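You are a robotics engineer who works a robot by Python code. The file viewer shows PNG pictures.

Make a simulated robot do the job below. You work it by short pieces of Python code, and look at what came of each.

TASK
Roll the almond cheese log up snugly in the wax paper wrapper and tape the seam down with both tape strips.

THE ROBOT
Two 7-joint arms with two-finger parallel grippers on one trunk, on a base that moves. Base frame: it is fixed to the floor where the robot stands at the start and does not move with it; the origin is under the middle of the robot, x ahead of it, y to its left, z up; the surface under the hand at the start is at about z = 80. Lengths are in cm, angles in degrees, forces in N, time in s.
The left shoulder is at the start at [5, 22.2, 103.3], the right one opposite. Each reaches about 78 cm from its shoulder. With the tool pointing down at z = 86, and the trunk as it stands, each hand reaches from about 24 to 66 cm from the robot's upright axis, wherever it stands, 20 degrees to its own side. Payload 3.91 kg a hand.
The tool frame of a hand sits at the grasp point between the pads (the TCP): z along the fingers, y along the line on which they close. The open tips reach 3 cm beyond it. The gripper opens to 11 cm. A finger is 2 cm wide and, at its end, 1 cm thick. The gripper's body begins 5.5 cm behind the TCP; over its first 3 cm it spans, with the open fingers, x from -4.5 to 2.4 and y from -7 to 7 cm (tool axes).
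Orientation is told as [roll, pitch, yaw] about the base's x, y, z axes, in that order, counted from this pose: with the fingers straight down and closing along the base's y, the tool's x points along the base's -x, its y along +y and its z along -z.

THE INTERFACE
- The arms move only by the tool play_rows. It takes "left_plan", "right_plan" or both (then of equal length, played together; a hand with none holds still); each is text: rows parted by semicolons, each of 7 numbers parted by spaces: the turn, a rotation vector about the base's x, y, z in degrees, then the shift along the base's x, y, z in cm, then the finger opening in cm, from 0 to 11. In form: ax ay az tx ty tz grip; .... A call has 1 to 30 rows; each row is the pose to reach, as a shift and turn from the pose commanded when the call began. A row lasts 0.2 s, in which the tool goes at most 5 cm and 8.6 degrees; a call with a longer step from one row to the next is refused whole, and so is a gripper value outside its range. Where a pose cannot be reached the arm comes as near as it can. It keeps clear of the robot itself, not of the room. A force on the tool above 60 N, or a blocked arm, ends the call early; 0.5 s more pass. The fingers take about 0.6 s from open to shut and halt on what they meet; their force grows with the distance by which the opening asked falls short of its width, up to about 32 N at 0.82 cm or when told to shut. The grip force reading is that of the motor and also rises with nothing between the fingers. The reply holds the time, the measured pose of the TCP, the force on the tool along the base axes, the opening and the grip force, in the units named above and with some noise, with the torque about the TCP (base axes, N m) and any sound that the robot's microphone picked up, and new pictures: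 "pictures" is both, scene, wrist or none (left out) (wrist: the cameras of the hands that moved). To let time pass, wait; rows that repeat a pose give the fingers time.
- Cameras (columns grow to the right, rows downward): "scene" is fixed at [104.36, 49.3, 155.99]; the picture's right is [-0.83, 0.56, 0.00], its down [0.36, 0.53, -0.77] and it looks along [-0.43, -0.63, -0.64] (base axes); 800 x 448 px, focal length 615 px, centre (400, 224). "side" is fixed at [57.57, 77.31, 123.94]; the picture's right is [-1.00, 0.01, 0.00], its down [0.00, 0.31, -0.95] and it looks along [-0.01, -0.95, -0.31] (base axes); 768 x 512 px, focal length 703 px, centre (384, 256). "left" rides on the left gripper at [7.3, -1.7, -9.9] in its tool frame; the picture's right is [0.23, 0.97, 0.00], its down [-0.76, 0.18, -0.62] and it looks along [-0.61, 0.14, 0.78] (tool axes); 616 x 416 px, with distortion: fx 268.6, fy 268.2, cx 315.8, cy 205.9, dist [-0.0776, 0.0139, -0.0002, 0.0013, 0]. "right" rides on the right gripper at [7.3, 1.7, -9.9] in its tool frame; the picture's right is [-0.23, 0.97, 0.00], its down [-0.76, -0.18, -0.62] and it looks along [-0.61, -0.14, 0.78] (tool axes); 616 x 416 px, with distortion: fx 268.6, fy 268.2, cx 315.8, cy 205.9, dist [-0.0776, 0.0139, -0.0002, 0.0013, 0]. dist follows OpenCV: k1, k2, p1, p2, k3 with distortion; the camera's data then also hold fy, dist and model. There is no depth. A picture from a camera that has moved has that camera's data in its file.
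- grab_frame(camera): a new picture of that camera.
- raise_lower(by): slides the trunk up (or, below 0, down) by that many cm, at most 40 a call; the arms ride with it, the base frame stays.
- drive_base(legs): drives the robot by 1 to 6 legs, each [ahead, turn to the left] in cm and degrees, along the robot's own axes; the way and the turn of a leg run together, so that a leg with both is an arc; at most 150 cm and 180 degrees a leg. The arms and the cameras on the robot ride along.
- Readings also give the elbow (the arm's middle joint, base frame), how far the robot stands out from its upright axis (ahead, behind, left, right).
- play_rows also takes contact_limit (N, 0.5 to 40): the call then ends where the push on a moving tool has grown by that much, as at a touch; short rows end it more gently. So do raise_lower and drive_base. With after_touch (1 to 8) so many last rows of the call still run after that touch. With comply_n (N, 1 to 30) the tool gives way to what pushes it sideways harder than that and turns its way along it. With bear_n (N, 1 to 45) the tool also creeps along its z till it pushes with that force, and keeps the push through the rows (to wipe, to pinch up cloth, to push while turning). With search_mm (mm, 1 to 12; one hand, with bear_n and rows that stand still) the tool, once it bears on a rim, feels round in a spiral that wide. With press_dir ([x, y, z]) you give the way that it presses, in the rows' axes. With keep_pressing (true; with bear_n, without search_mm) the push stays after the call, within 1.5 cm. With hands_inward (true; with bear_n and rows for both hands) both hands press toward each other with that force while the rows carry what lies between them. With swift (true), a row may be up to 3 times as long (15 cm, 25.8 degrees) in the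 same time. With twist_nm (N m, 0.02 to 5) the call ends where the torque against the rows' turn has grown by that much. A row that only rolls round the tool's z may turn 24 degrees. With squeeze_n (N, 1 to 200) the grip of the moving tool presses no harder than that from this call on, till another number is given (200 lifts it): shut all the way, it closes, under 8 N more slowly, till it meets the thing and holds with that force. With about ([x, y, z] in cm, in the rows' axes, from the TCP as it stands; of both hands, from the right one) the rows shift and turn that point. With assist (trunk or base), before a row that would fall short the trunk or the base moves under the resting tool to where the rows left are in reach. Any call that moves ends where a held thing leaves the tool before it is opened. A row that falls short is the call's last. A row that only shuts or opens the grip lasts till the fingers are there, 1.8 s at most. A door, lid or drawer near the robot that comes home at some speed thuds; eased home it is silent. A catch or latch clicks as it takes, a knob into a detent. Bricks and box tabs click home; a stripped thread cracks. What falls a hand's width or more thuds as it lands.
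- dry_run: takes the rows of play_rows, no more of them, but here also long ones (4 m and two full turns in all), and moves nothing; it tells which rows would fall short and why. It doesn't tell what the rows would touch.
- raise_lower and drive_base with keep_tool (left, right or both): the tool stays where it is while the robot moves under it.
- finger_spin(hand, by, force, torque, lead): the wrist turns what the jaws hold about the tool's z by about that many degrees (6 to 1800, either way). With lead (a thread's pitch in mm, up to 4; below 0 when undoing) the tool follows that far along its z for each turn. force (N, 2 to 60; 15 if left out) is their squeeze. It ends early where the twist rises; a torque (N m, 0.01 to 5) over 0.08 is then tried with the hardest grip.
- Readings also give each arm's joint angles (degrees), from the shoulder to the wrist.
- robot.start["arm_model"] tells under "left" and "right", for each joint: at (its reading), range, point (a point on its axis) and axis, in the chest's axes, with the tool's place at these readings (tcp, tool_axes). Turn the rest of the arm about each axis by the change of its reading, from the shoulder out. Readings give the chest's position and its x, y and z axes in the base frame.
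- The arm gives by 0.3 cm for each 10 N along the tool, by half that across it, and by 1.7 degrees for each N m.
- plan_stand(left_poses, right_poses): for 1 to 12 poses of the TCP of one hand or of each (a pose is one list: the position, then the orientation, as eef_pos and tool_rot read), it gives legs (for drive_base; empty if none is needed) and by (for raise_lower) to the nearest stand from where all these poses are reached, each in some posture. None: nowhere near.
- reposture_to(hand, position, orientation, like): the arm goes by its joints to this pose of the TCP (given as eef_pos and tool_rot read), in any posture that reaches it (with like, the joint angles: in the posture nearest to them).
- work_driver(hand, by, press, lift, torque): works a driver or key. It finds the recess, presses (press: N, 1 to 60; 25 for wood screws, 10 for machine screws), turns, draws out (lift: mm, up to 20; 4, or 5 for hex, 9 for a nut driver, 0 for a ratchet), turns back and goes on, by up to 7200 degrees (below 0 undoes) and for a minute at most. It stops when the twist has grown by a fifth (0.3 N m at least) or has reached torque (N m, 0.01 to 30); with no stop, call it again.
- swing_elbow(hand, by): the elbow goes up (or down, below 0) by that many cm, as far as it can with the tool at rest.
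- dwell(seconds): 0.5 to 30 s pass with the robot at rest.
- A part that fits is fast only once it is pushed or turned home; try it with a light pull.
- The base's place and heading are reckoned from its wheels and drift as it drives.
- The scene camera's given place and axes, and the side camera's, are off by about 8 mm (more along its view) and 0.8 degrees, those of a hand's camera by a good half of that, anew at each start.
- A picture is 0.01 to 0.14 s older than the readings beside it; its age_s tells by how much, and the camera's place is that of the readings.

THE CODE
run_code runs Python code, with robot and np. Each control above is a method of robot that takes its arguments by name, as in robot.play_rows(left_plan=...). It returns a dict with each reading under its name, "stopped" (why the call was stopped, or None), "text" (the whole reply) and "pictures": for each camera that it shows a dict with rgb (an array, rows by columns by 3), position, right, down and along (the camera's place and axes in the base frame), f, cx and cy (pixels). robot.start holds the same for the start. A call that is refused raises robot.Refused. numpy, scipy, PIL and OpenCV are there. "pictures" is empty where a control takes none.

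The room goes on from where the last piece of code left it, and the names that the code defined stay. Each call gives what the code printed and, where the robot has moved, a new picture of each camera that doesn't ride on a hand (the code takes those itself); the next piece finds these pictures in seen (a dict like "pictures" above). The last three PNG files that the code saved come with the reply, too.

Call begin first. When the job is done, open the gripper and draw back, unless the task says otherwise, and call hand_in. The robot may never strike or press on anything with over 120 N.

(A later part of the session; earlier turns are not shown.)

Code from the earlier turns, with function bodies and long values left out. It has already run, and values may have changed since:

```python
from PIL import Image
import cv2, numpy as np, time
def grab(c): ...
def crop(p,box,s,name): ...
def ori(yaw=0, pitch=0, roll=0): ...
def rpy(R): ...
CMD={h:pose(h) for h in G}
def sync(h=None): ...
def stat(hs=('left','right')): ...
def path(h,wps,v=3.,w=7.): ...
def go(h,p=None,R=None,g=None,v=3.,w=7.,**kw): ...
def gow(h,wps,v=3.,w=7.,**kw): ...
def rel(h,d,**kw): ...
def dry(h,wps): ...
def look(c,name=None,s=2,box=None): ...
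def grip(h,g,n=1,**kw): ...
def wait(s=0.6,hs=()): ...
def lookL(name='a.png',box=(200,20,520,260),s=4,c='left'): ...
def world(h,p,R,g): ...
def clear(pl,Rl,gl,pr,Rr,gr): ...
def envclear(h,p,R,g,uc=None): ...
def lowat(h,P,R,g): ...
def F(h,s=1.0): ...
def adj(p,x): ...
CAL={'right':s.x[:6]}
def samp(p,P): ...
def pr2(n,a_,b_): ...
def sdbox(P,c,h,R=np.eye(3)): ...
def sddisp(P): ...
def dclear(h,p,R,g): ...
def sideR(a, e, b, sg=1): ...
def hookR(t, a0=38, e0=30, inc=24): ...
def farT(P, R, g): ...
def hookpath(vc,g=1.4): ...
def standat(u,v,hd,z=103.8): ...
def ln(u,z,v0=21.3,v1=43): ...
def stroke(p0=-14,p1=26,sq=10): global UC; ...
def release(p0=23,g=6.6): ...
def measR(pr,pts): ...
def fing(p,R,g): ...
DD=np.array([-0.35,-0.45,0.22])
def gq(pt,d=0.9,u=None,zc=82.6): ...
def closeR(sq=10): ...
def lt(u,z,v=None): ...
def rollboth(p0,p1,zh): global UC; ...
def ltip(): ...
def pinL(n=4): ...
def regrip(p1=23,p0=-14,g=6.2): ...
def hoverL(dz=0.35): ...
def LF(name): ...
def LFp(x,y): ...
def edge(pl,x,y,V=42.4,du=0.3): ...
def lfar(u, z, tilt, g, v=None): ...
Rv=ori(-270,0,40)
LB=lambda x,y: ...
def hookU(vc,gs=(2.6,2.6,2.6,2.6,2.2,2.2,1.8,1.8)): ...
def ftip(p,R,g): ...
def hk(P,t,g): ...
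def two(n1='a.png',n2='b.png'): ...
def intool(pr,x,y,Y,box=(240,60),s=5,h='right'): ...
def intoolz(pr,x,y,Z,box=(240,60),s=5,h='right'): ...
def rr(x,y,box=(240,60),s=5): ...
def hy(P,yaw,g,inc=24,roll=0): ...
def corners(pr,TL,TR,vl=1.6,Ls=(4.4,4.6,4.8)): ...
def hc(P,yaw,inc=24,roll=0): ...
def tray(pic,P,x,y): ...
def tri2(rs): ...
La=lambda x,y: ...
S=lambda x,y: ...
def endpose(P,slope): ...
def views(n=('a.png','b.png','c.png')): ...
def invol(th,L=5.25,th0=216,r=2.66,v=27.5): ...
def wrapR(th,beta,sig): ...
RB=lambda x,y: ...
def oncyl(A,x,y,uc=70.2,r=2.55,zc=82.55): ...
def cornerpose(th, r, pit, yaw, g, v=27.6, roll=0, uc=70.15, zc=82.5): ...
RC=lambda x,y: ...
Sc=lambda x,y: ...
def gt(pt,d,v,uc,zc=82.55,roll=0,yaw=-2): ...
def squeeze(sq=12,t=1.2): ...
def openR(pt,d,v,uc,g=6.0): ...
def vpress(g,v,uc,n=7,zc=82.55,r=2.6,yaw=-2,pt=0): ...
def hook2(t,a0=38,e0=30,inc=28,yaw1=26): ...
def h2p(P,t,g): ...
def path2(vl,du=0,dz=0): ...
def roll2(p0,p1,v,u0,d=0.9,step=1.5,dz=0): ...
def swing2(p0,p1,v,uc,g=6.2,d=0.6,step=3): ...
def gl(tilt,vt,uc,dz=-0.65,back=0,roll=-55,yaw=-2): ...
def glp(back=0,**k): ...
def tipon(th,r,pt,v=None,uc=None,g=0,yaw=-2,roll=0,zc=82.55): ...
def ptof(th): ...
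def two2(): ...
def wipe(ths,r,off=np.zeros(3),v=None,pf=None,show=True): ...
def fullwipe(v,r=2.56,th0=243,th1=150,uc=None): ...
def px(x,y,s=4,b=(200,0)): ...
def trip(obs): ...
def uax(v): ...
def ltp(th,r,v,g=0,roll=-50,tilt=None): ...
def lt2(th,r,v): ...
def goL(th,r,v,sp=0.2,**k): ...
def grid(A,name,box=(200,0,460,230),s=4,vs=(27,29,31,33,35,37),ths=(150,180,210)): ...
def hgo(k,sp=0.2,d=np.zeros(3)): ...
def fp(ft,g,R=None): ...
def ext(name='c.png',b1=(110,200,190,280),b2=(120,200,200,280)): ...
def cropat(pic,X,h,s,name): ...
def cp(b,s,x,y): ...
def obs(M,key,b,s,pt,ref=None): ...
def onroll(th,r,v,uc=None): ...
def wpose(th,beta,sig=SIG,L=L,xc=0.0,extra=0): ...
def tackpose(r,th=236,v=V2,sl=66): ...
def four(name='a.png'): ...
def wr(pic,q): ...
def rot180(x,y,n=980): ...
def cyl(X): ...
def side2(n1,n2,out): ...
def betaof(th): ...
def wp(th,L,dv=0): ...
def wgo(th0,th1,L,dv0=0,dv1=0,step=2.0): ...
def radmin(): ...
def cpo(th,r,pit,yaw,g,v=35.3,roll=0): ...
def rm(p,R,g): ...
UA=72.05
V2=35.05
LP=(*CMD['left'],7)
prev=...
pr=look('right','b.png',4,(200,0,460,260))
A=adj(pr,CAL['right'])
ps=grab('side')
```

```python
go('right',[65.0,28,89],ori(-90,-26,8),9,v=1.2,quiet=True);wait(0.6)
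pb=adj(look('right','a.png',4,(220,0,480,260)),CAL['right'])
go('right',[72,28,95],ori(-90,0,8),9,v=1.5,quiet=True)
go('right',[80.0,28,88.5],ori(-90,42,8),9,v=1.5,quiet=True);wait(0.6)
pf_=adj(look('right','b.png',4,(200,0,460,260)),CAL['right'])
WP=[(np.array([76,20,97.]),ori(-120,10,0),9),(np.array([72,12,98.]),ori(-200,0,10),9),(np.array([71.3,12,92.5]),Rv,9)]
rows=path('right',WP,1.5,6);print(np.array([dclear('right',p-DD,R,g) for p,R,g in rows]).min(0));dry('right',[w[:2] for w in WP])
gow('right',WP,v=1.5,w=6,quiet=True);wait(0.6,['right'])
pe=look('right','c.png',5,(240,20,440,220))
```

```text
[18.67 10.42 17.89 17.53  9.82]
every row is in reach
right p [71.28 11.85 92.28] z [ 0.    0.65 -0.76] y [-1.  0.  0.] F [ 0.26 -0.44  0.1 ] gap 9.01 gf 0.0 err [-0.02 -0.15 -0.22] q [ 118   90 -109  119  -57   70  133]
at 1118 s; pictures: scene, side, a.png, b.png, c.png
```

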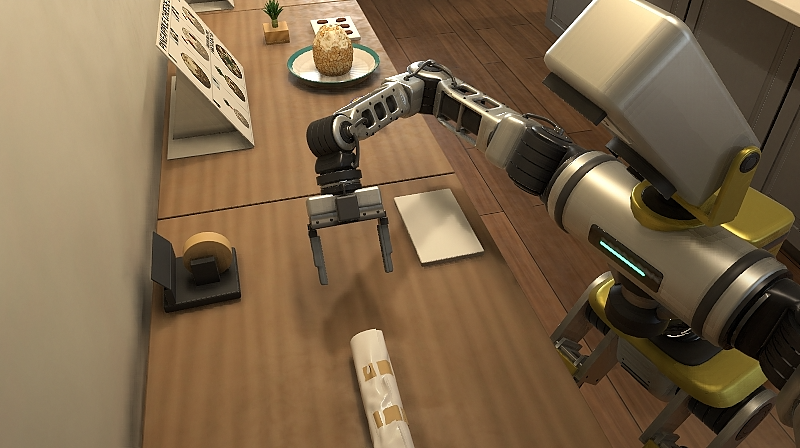

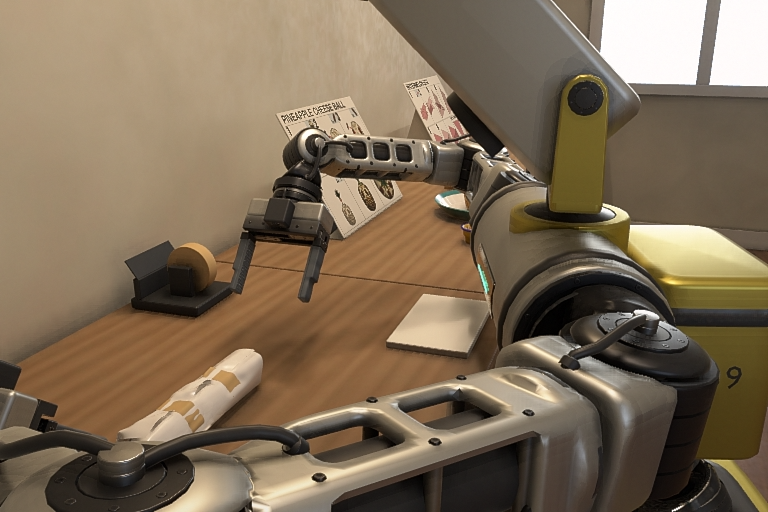

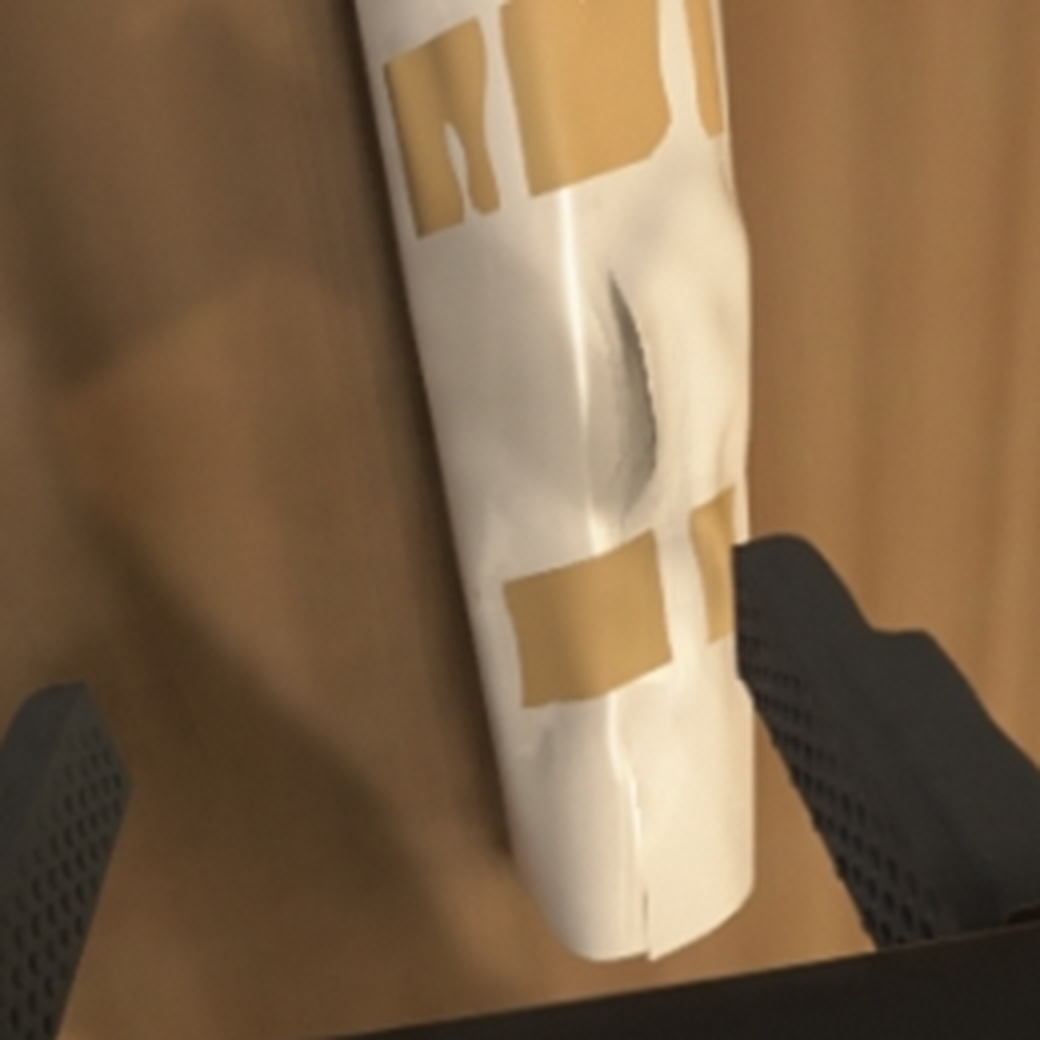

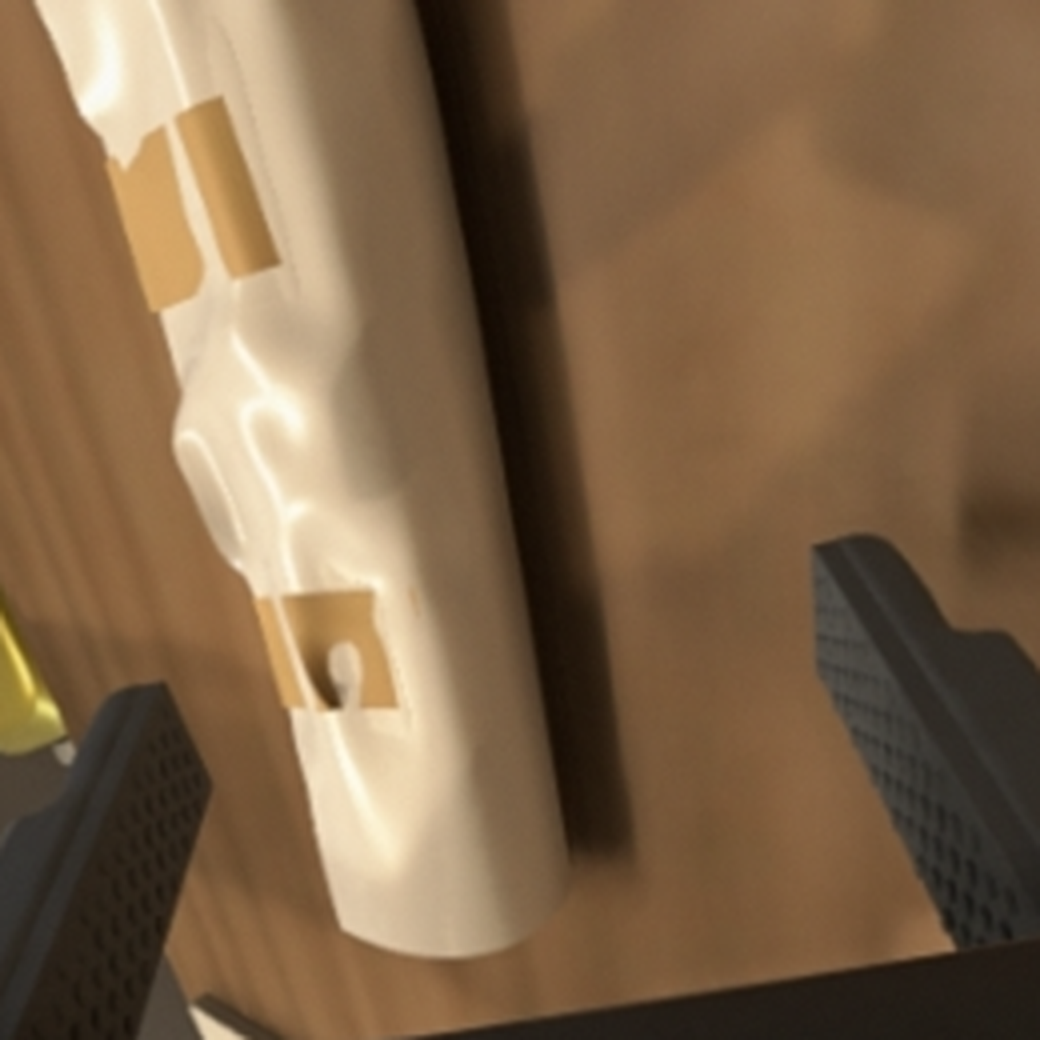

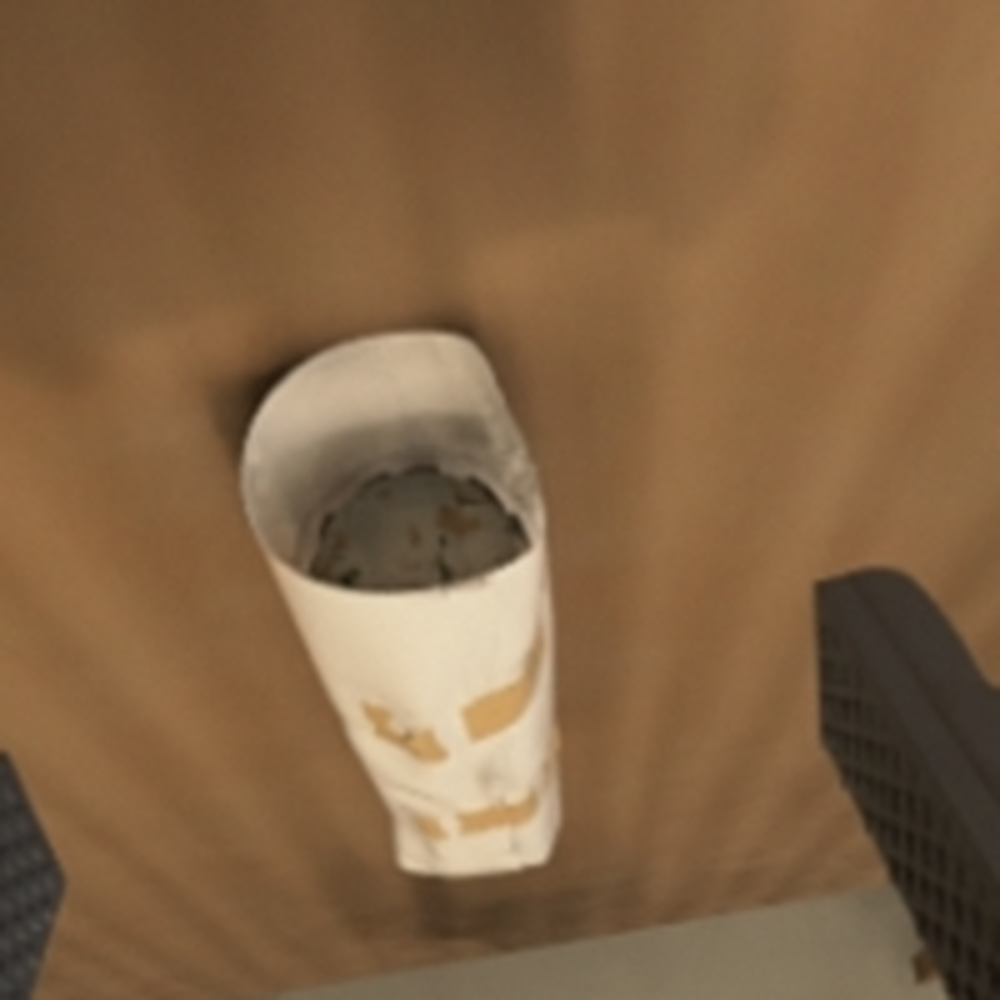

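```python
gow('right',[(np.array([72,12,98.]),ori(-200,0,10),6),(np.array([73,22,97.]),ori(-120,0,0),3),(*gt(0,-7,31,71.8),2.0)],v=1.5,w=6,quiet=True)
UA=71.95
for g,v in ((2.2,30.8),(1.2,30.8),(1.4,29.6)):
    gow('right',[(*gt(0,-4.2,v,uax(v)),g)],v=0.6,quiet=True);grip('right',g,2,quiet=True)
    vpress(g,v,uax(v),n=5)
go('right',*gt(0,-5,30,uax(30)),v=0.6,quiet=True)
go('right',[65.0,29.5,89],ori(-90,-26,8),9,v=1.0,quiet=True);wait(1.0)
pb=adj(look('right','a.png',4,(220,0,480,260)),CAL['right'])
ps=grab('side');crop(ps,(110,335,280,455),7,'c.png')
```

```text
2.2 tip [71.9  30.77 84.84] h 84.91 [ 0.84 -1.19  5.9 ] None
1.2 tip [71.77 30.9  85.12] h 85.08 [-0.12 -0.57  5.1 ] None
1.4 tip [71.66 29.44 85.15] h 85.05 [1.16 0.62 4.6 ] None
at 1151 s; pictures: scene, side, a.png, c.png
```

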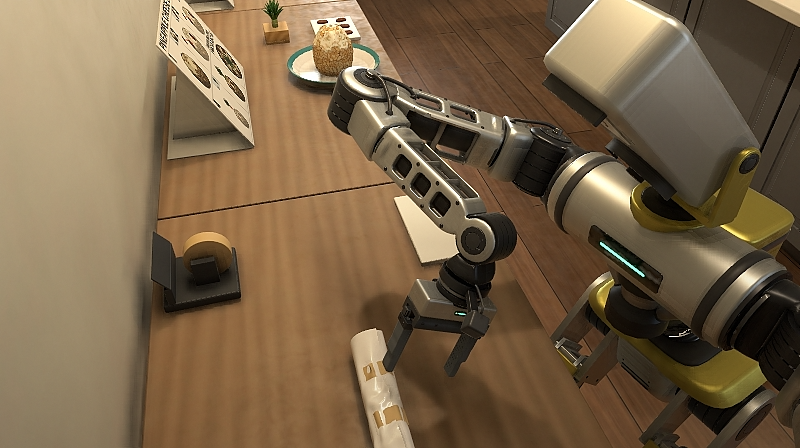

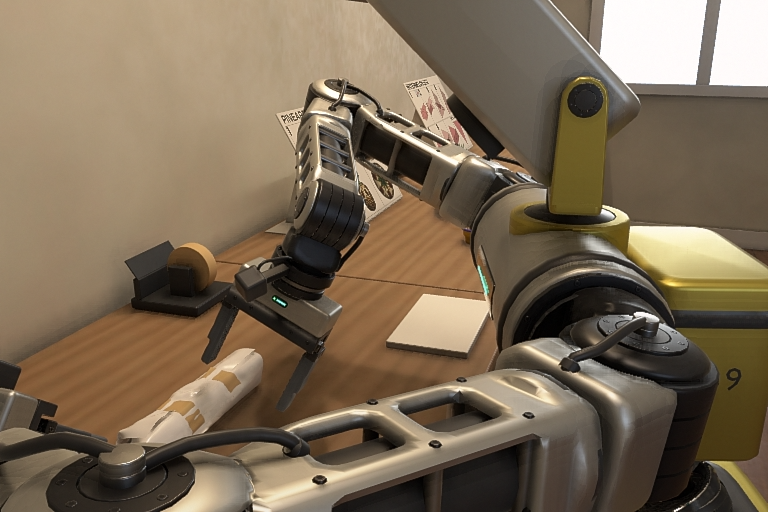

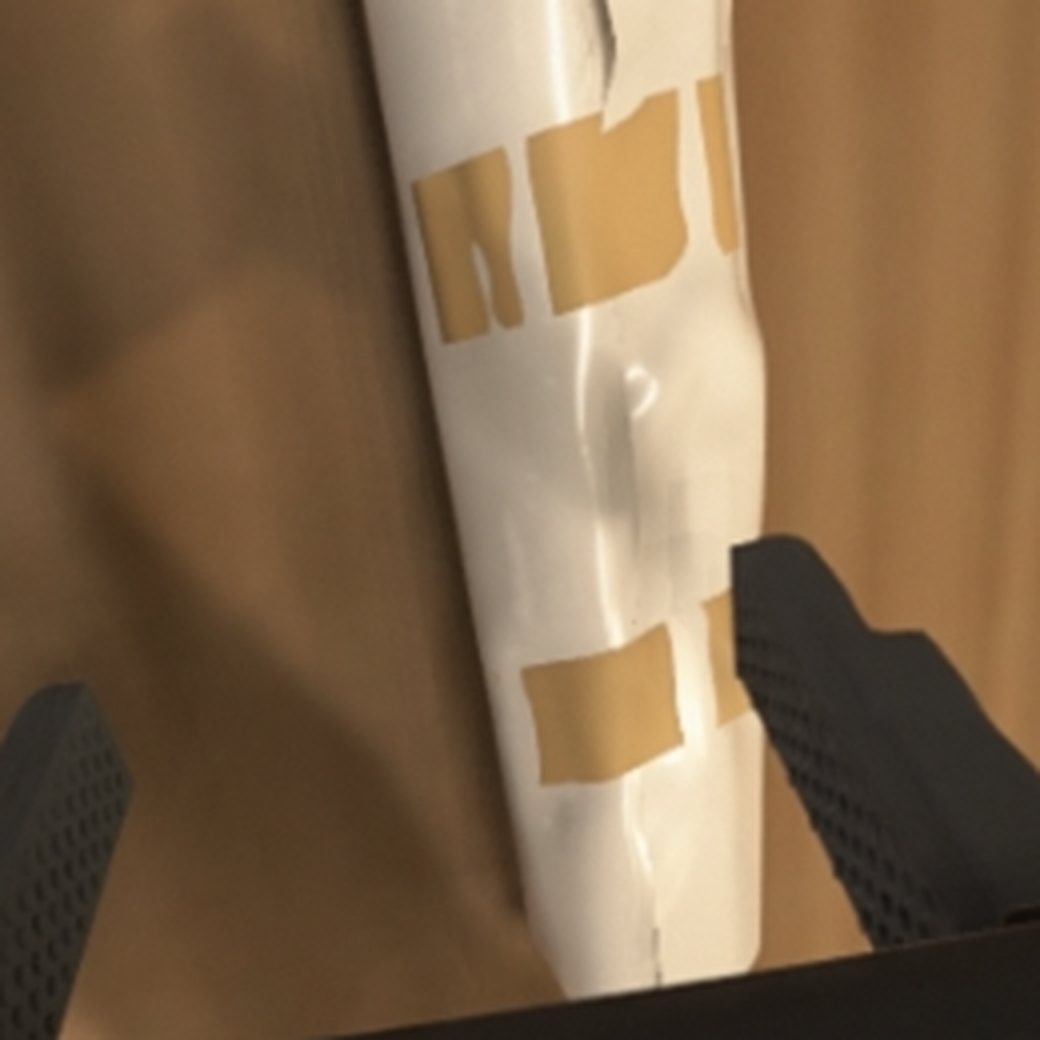

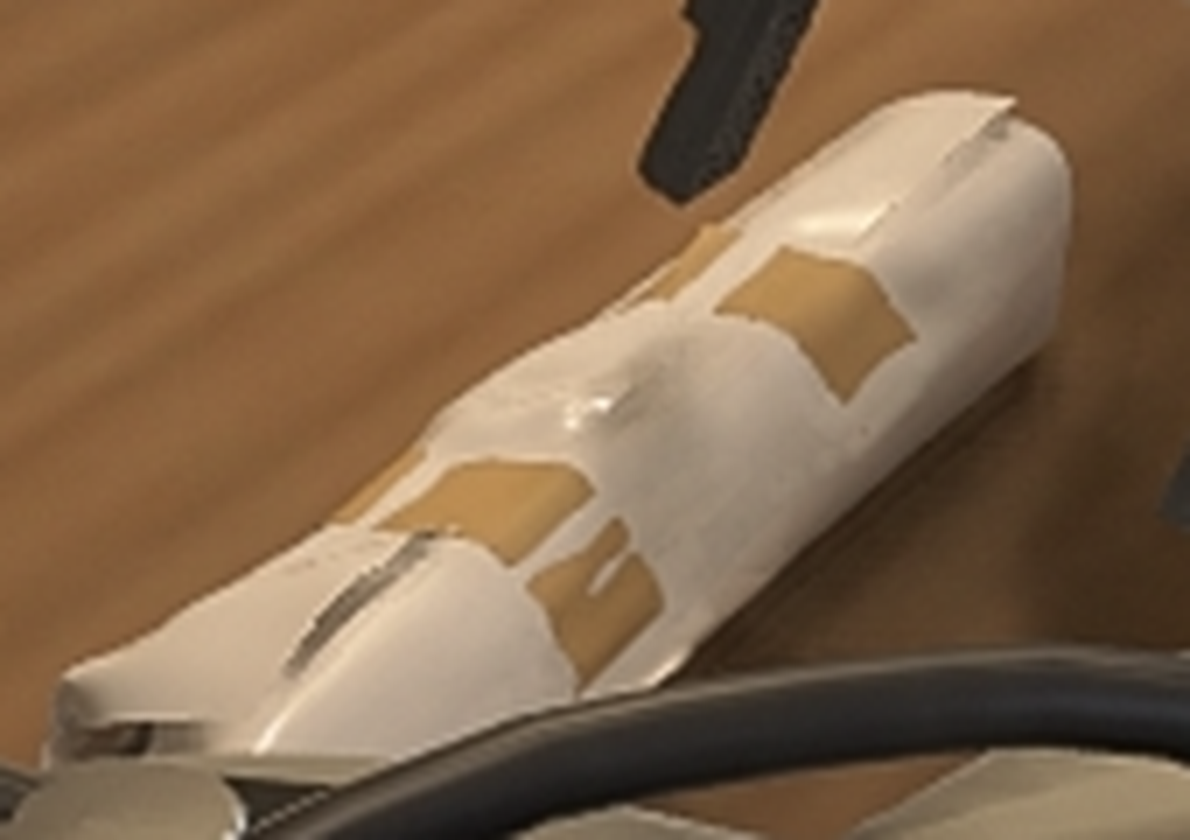

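```python
LP=(*CMD['left'],7)
w=(*gt(0,-4.4,36.9,uax(36.9)),1.6);print(clear(*LP,*w),clear(*LP,*gt(0,-2.4,36.9,uax(36.9)),1.6))
gow('right',[(np.array([68,32,93.]),ori(-90,-12,4),4),(*gt(0,-6,36.9,uax(36.9)),1.6),w],v=1.0,quiet=True);grip('right',1.6,2,quiet=True)
vpress(1.6,36.9,uax(36.9),n=5)
go('right',*gt(0,-7,36,uax(36)),v=0.7,quiet=True)
go('right',[71.0,33,96],ori(-90,-4,4),8,v=1.2,quiet=True);wait(1.0)
pr=look('right','a.png',4,(220,0,480,260));A=adj(pr,CAL['right'])
go('left',[71.5,49,88.5],ori(-90,0,-50),8,v=1.0,quiet=True) if clear(np.array([71.5,49,88.5]),ori(-90,0,-50),8,*CMD['right'],8)>3 else None
wait(0.5);pl=lookL('b.png',(250,40,430,220),5)
ps=grab('side');crop(ps,(110,335,280,455),7,'c.png')
```

```text
7.71 7.17
1.6 tip [72.02 36.78 84.91] h 85.02 [ 0.26 -0.76  4.7 ] None
at 1168 s; pictures: scene, side, a.png, b.png, c.png
```

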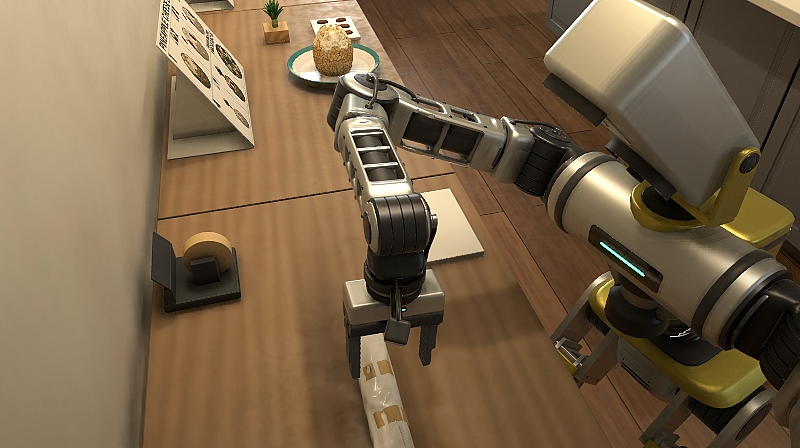

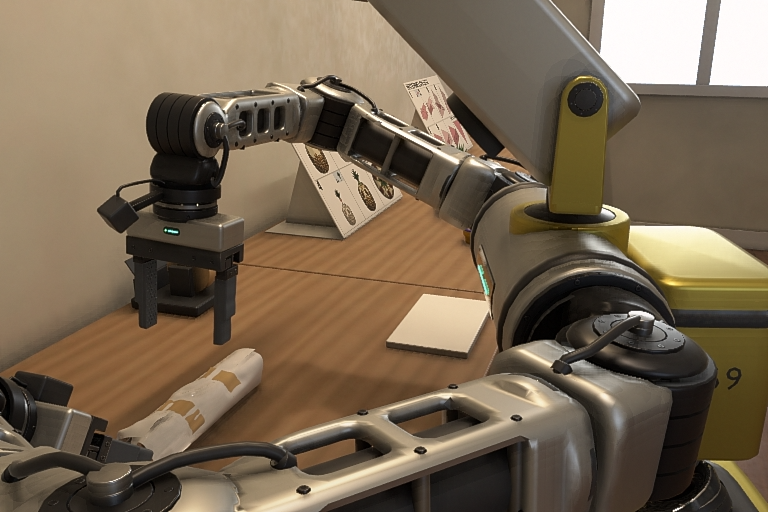

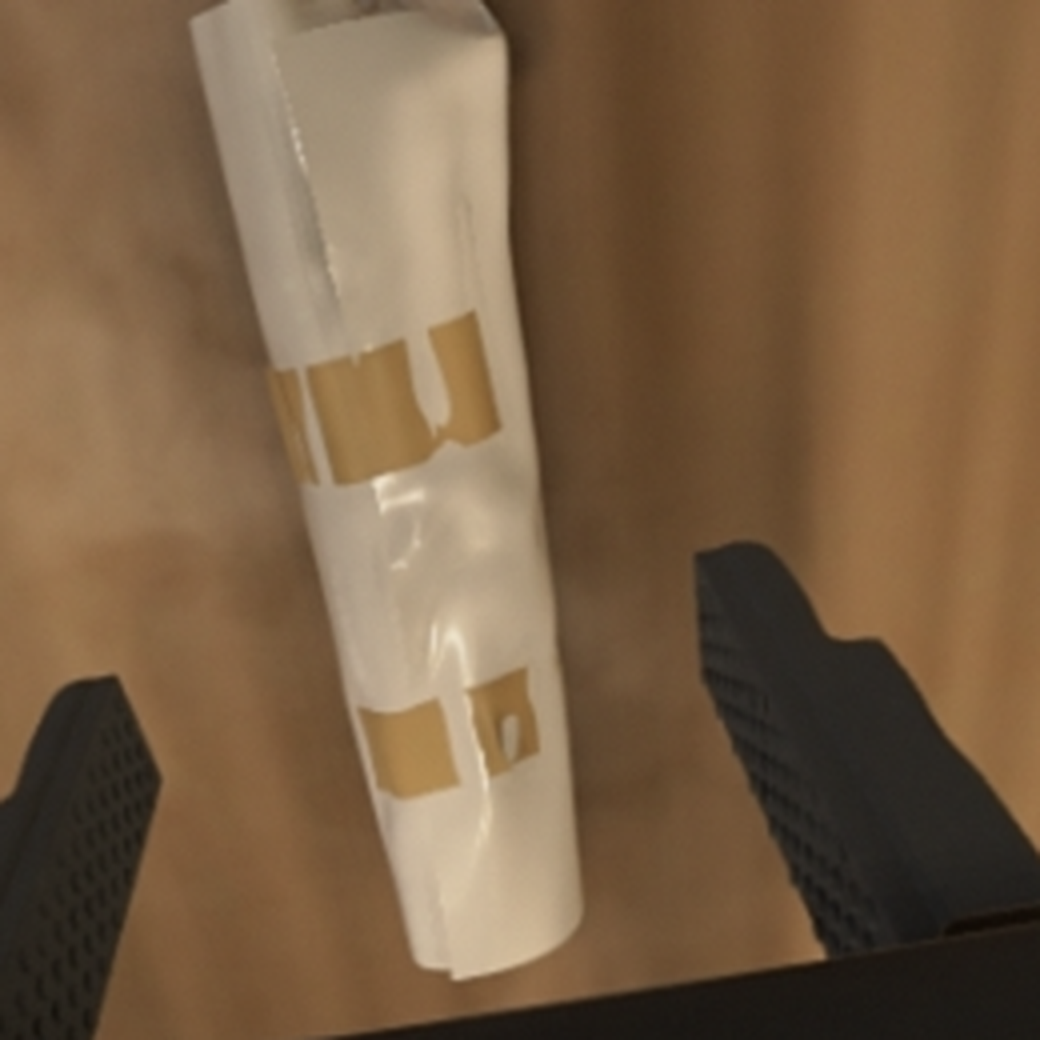

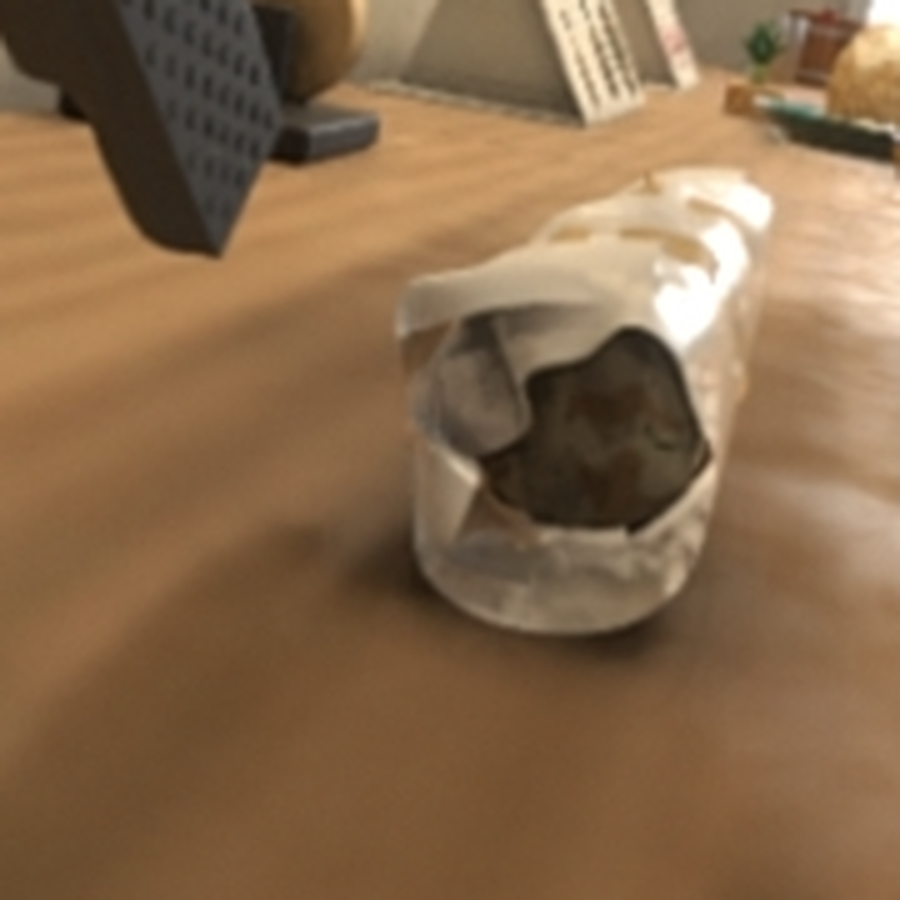

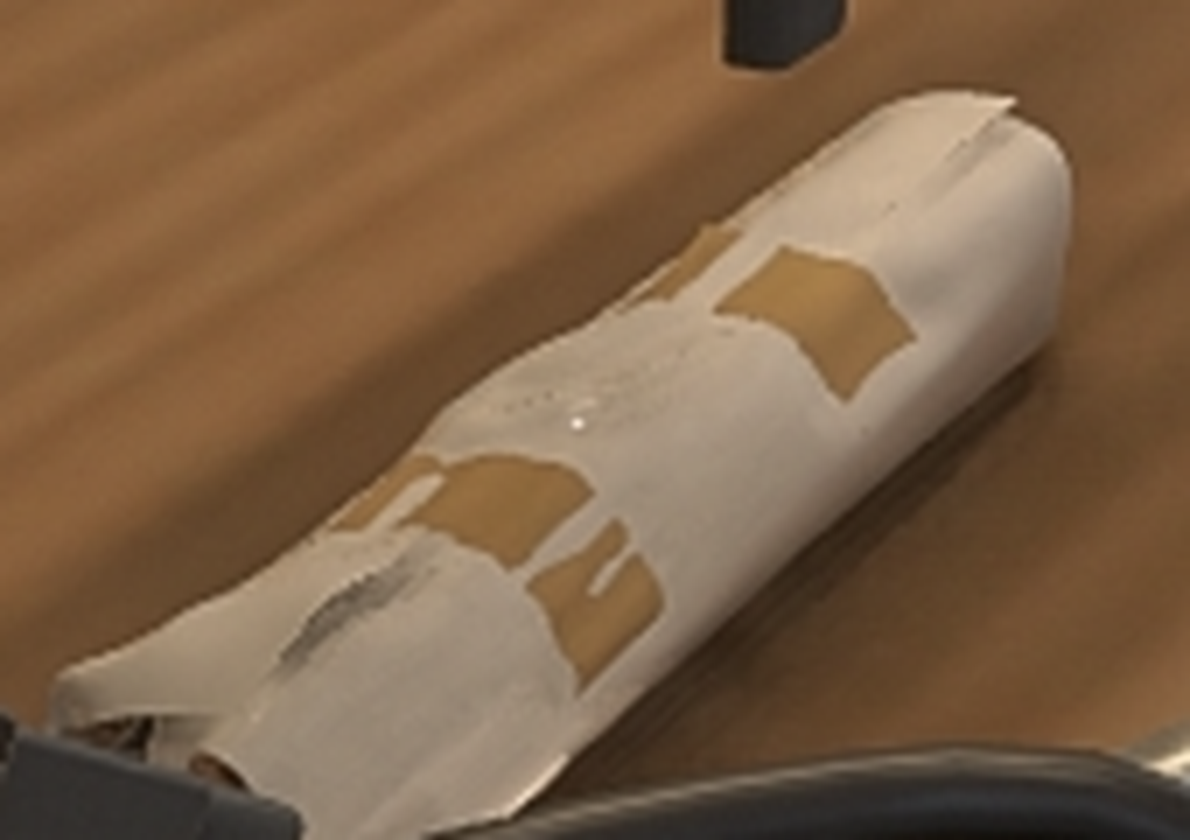

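```python
s0=grab('side')['rgb'].astype(float);c0=grab('scene')['rgb'].astype(float)
wl=(np.array([68,60,103.]),ori(-90,0,-35),8);wr_=(np.array([68,14,106.]),ori(-90,-4,4),8)
dry('left',[wl[:2]]);dry('right',[wr_[:2]])
gow('left',[(np.array([71.5,53,94.]),ori(-90,0,-50),8),wl],v=1.5,quiet=True)
gow('right',[(np.array([71,28,103.]),ori(-90,-4,4),8),wr_],v=1.5,quiet=True)
wait(1.0);c1=grab('scene');wait(15);stat();c2=grab('scene')
b=(335,318,435,448);im=Image.new('RGB',(1400,910))
for k,c in enumerate((c1,c2)): im.paste(Image.fromarray(c['rgb']).crop(b).resize((700,910),Image.LANCZOS),(700*k,0))
im.save('a.png')
im=Image.new('RGB',(800,896));im.paste(Image.fromarray(robot.start['pictures']['scene']['rgb']),(0,0));im.paste(Image.fromarray(c2['rgb']),(0,448));im.resize((1200,1344),Image.LANCZOS).save('b.png')
```

```text
every row is in reach
every row is in reach
left p [ 68.12  60.1  102.94] z [-0.   -0.57 -0.82] y [ 1. -0. -0.] F [ 0.15  0.48 -0.9 ] gap 7.98 gf 0.0 err [ 0.12  0.1  -0.06] q [114  46 -96  77 -43  94 111]
right p [ 68.01  14.07 105.71] z [ 0.07  0.06 -1.  ] y [1.   0.   0.07] F [-0.17 -1.01 -0.7 ] gap 7.98 gf 0.1 err [ 0.01  0.07 -0.29] q [128  61 -88 114 -60 109 -15]
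at 1190 s; pictures: scene, side, a.png, b.png
```

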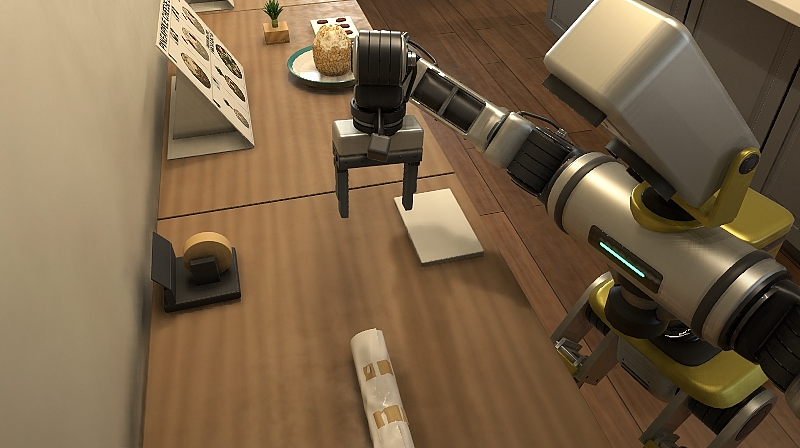

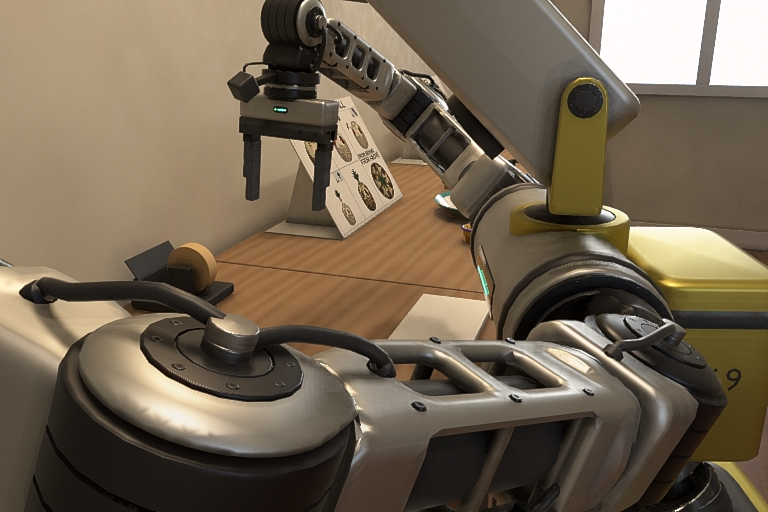

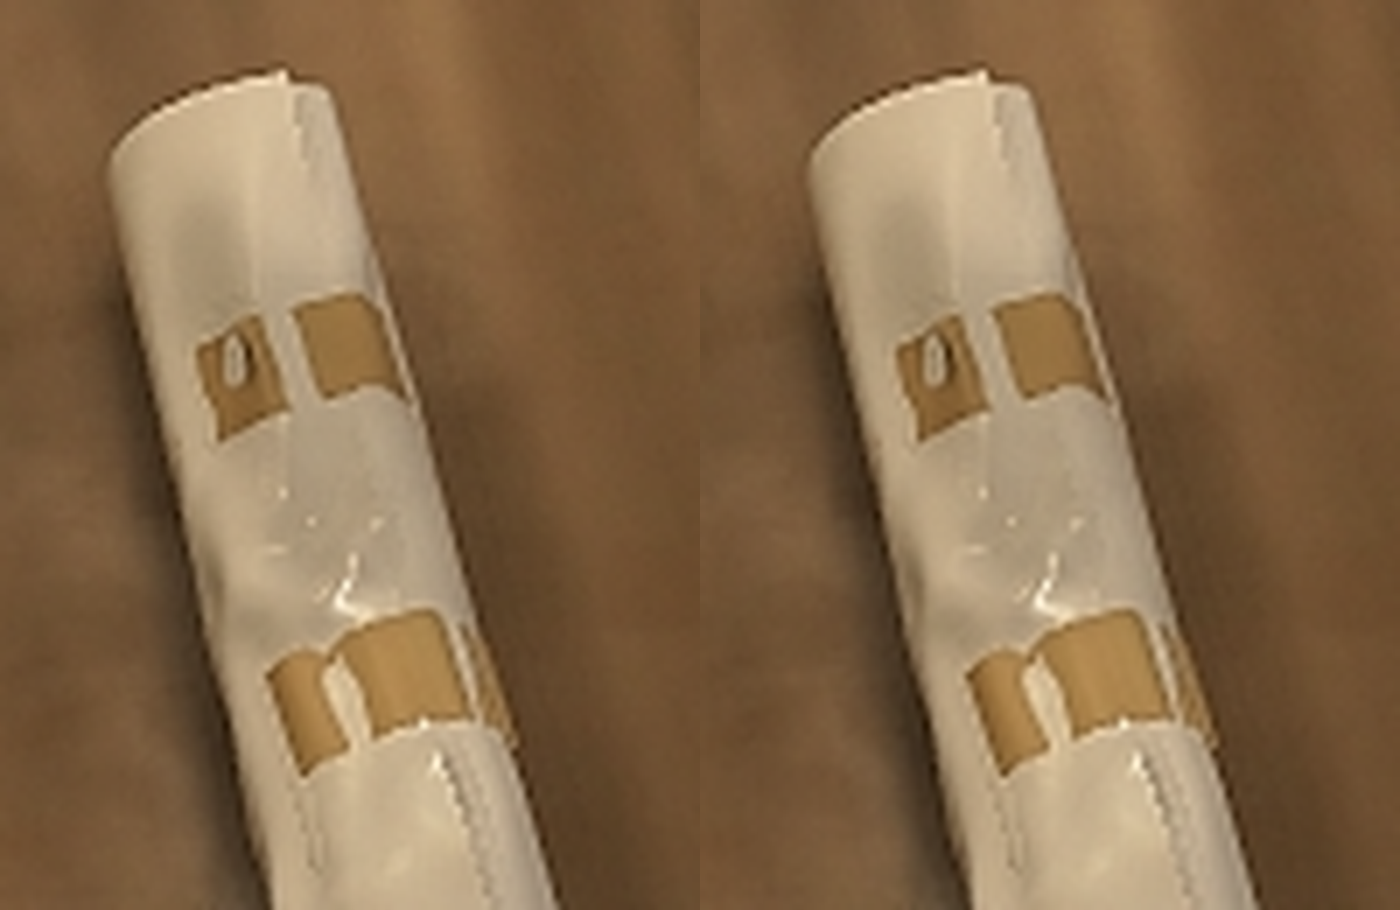

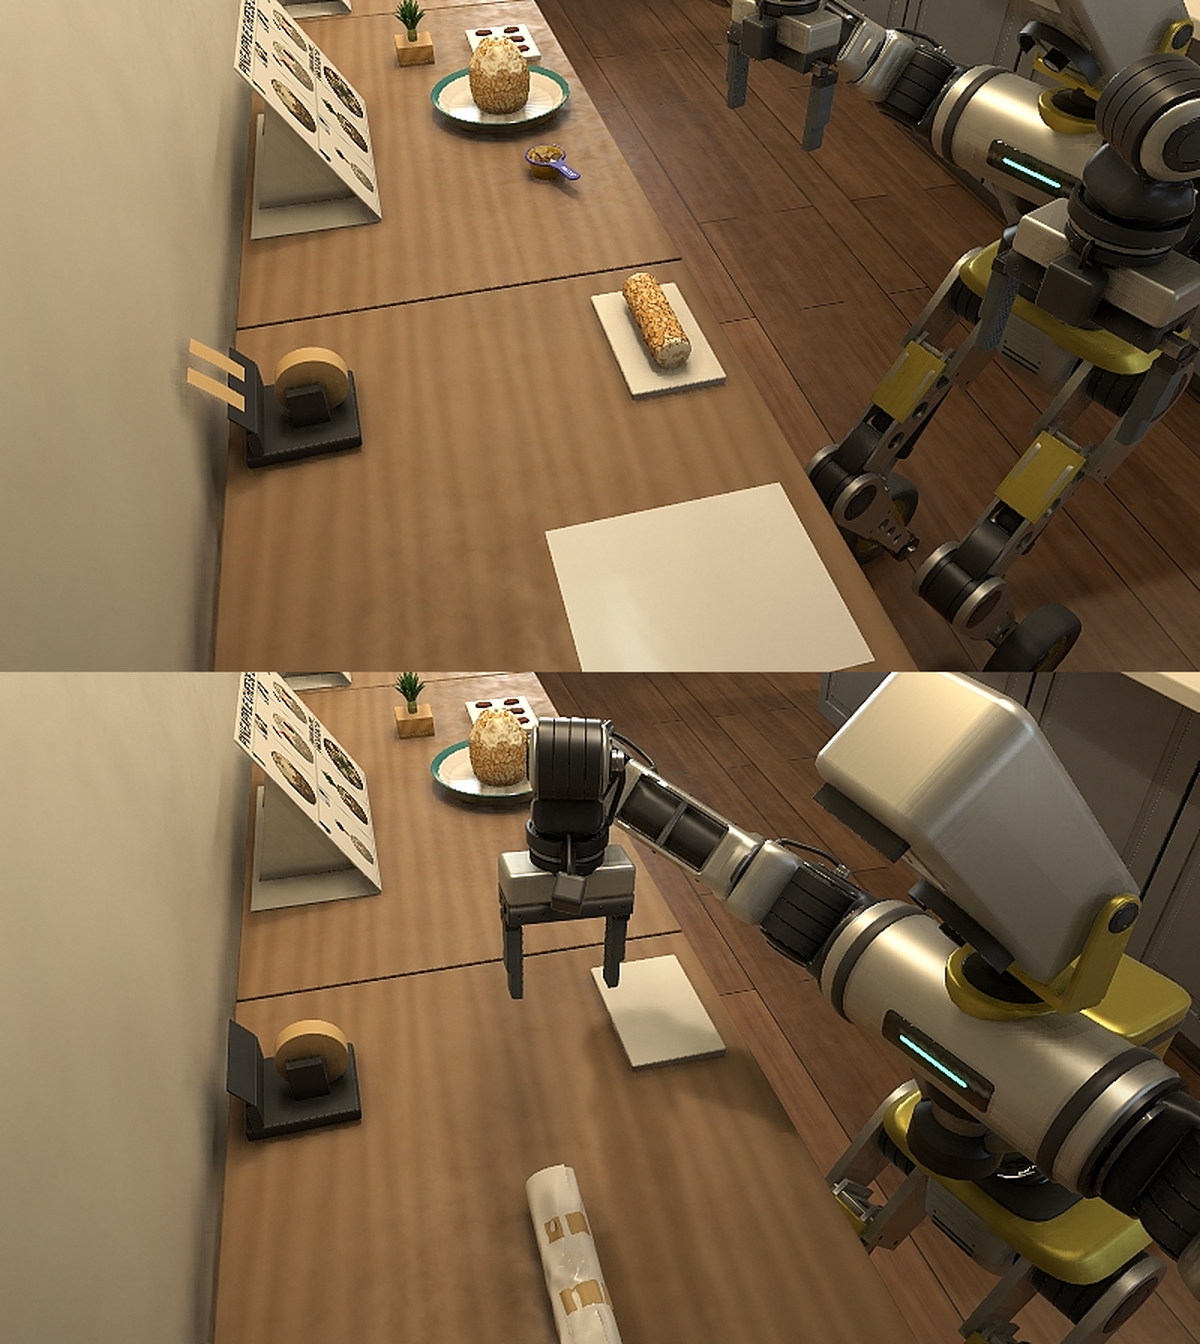

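Request:
hand_in()

```text
Handed in.
```

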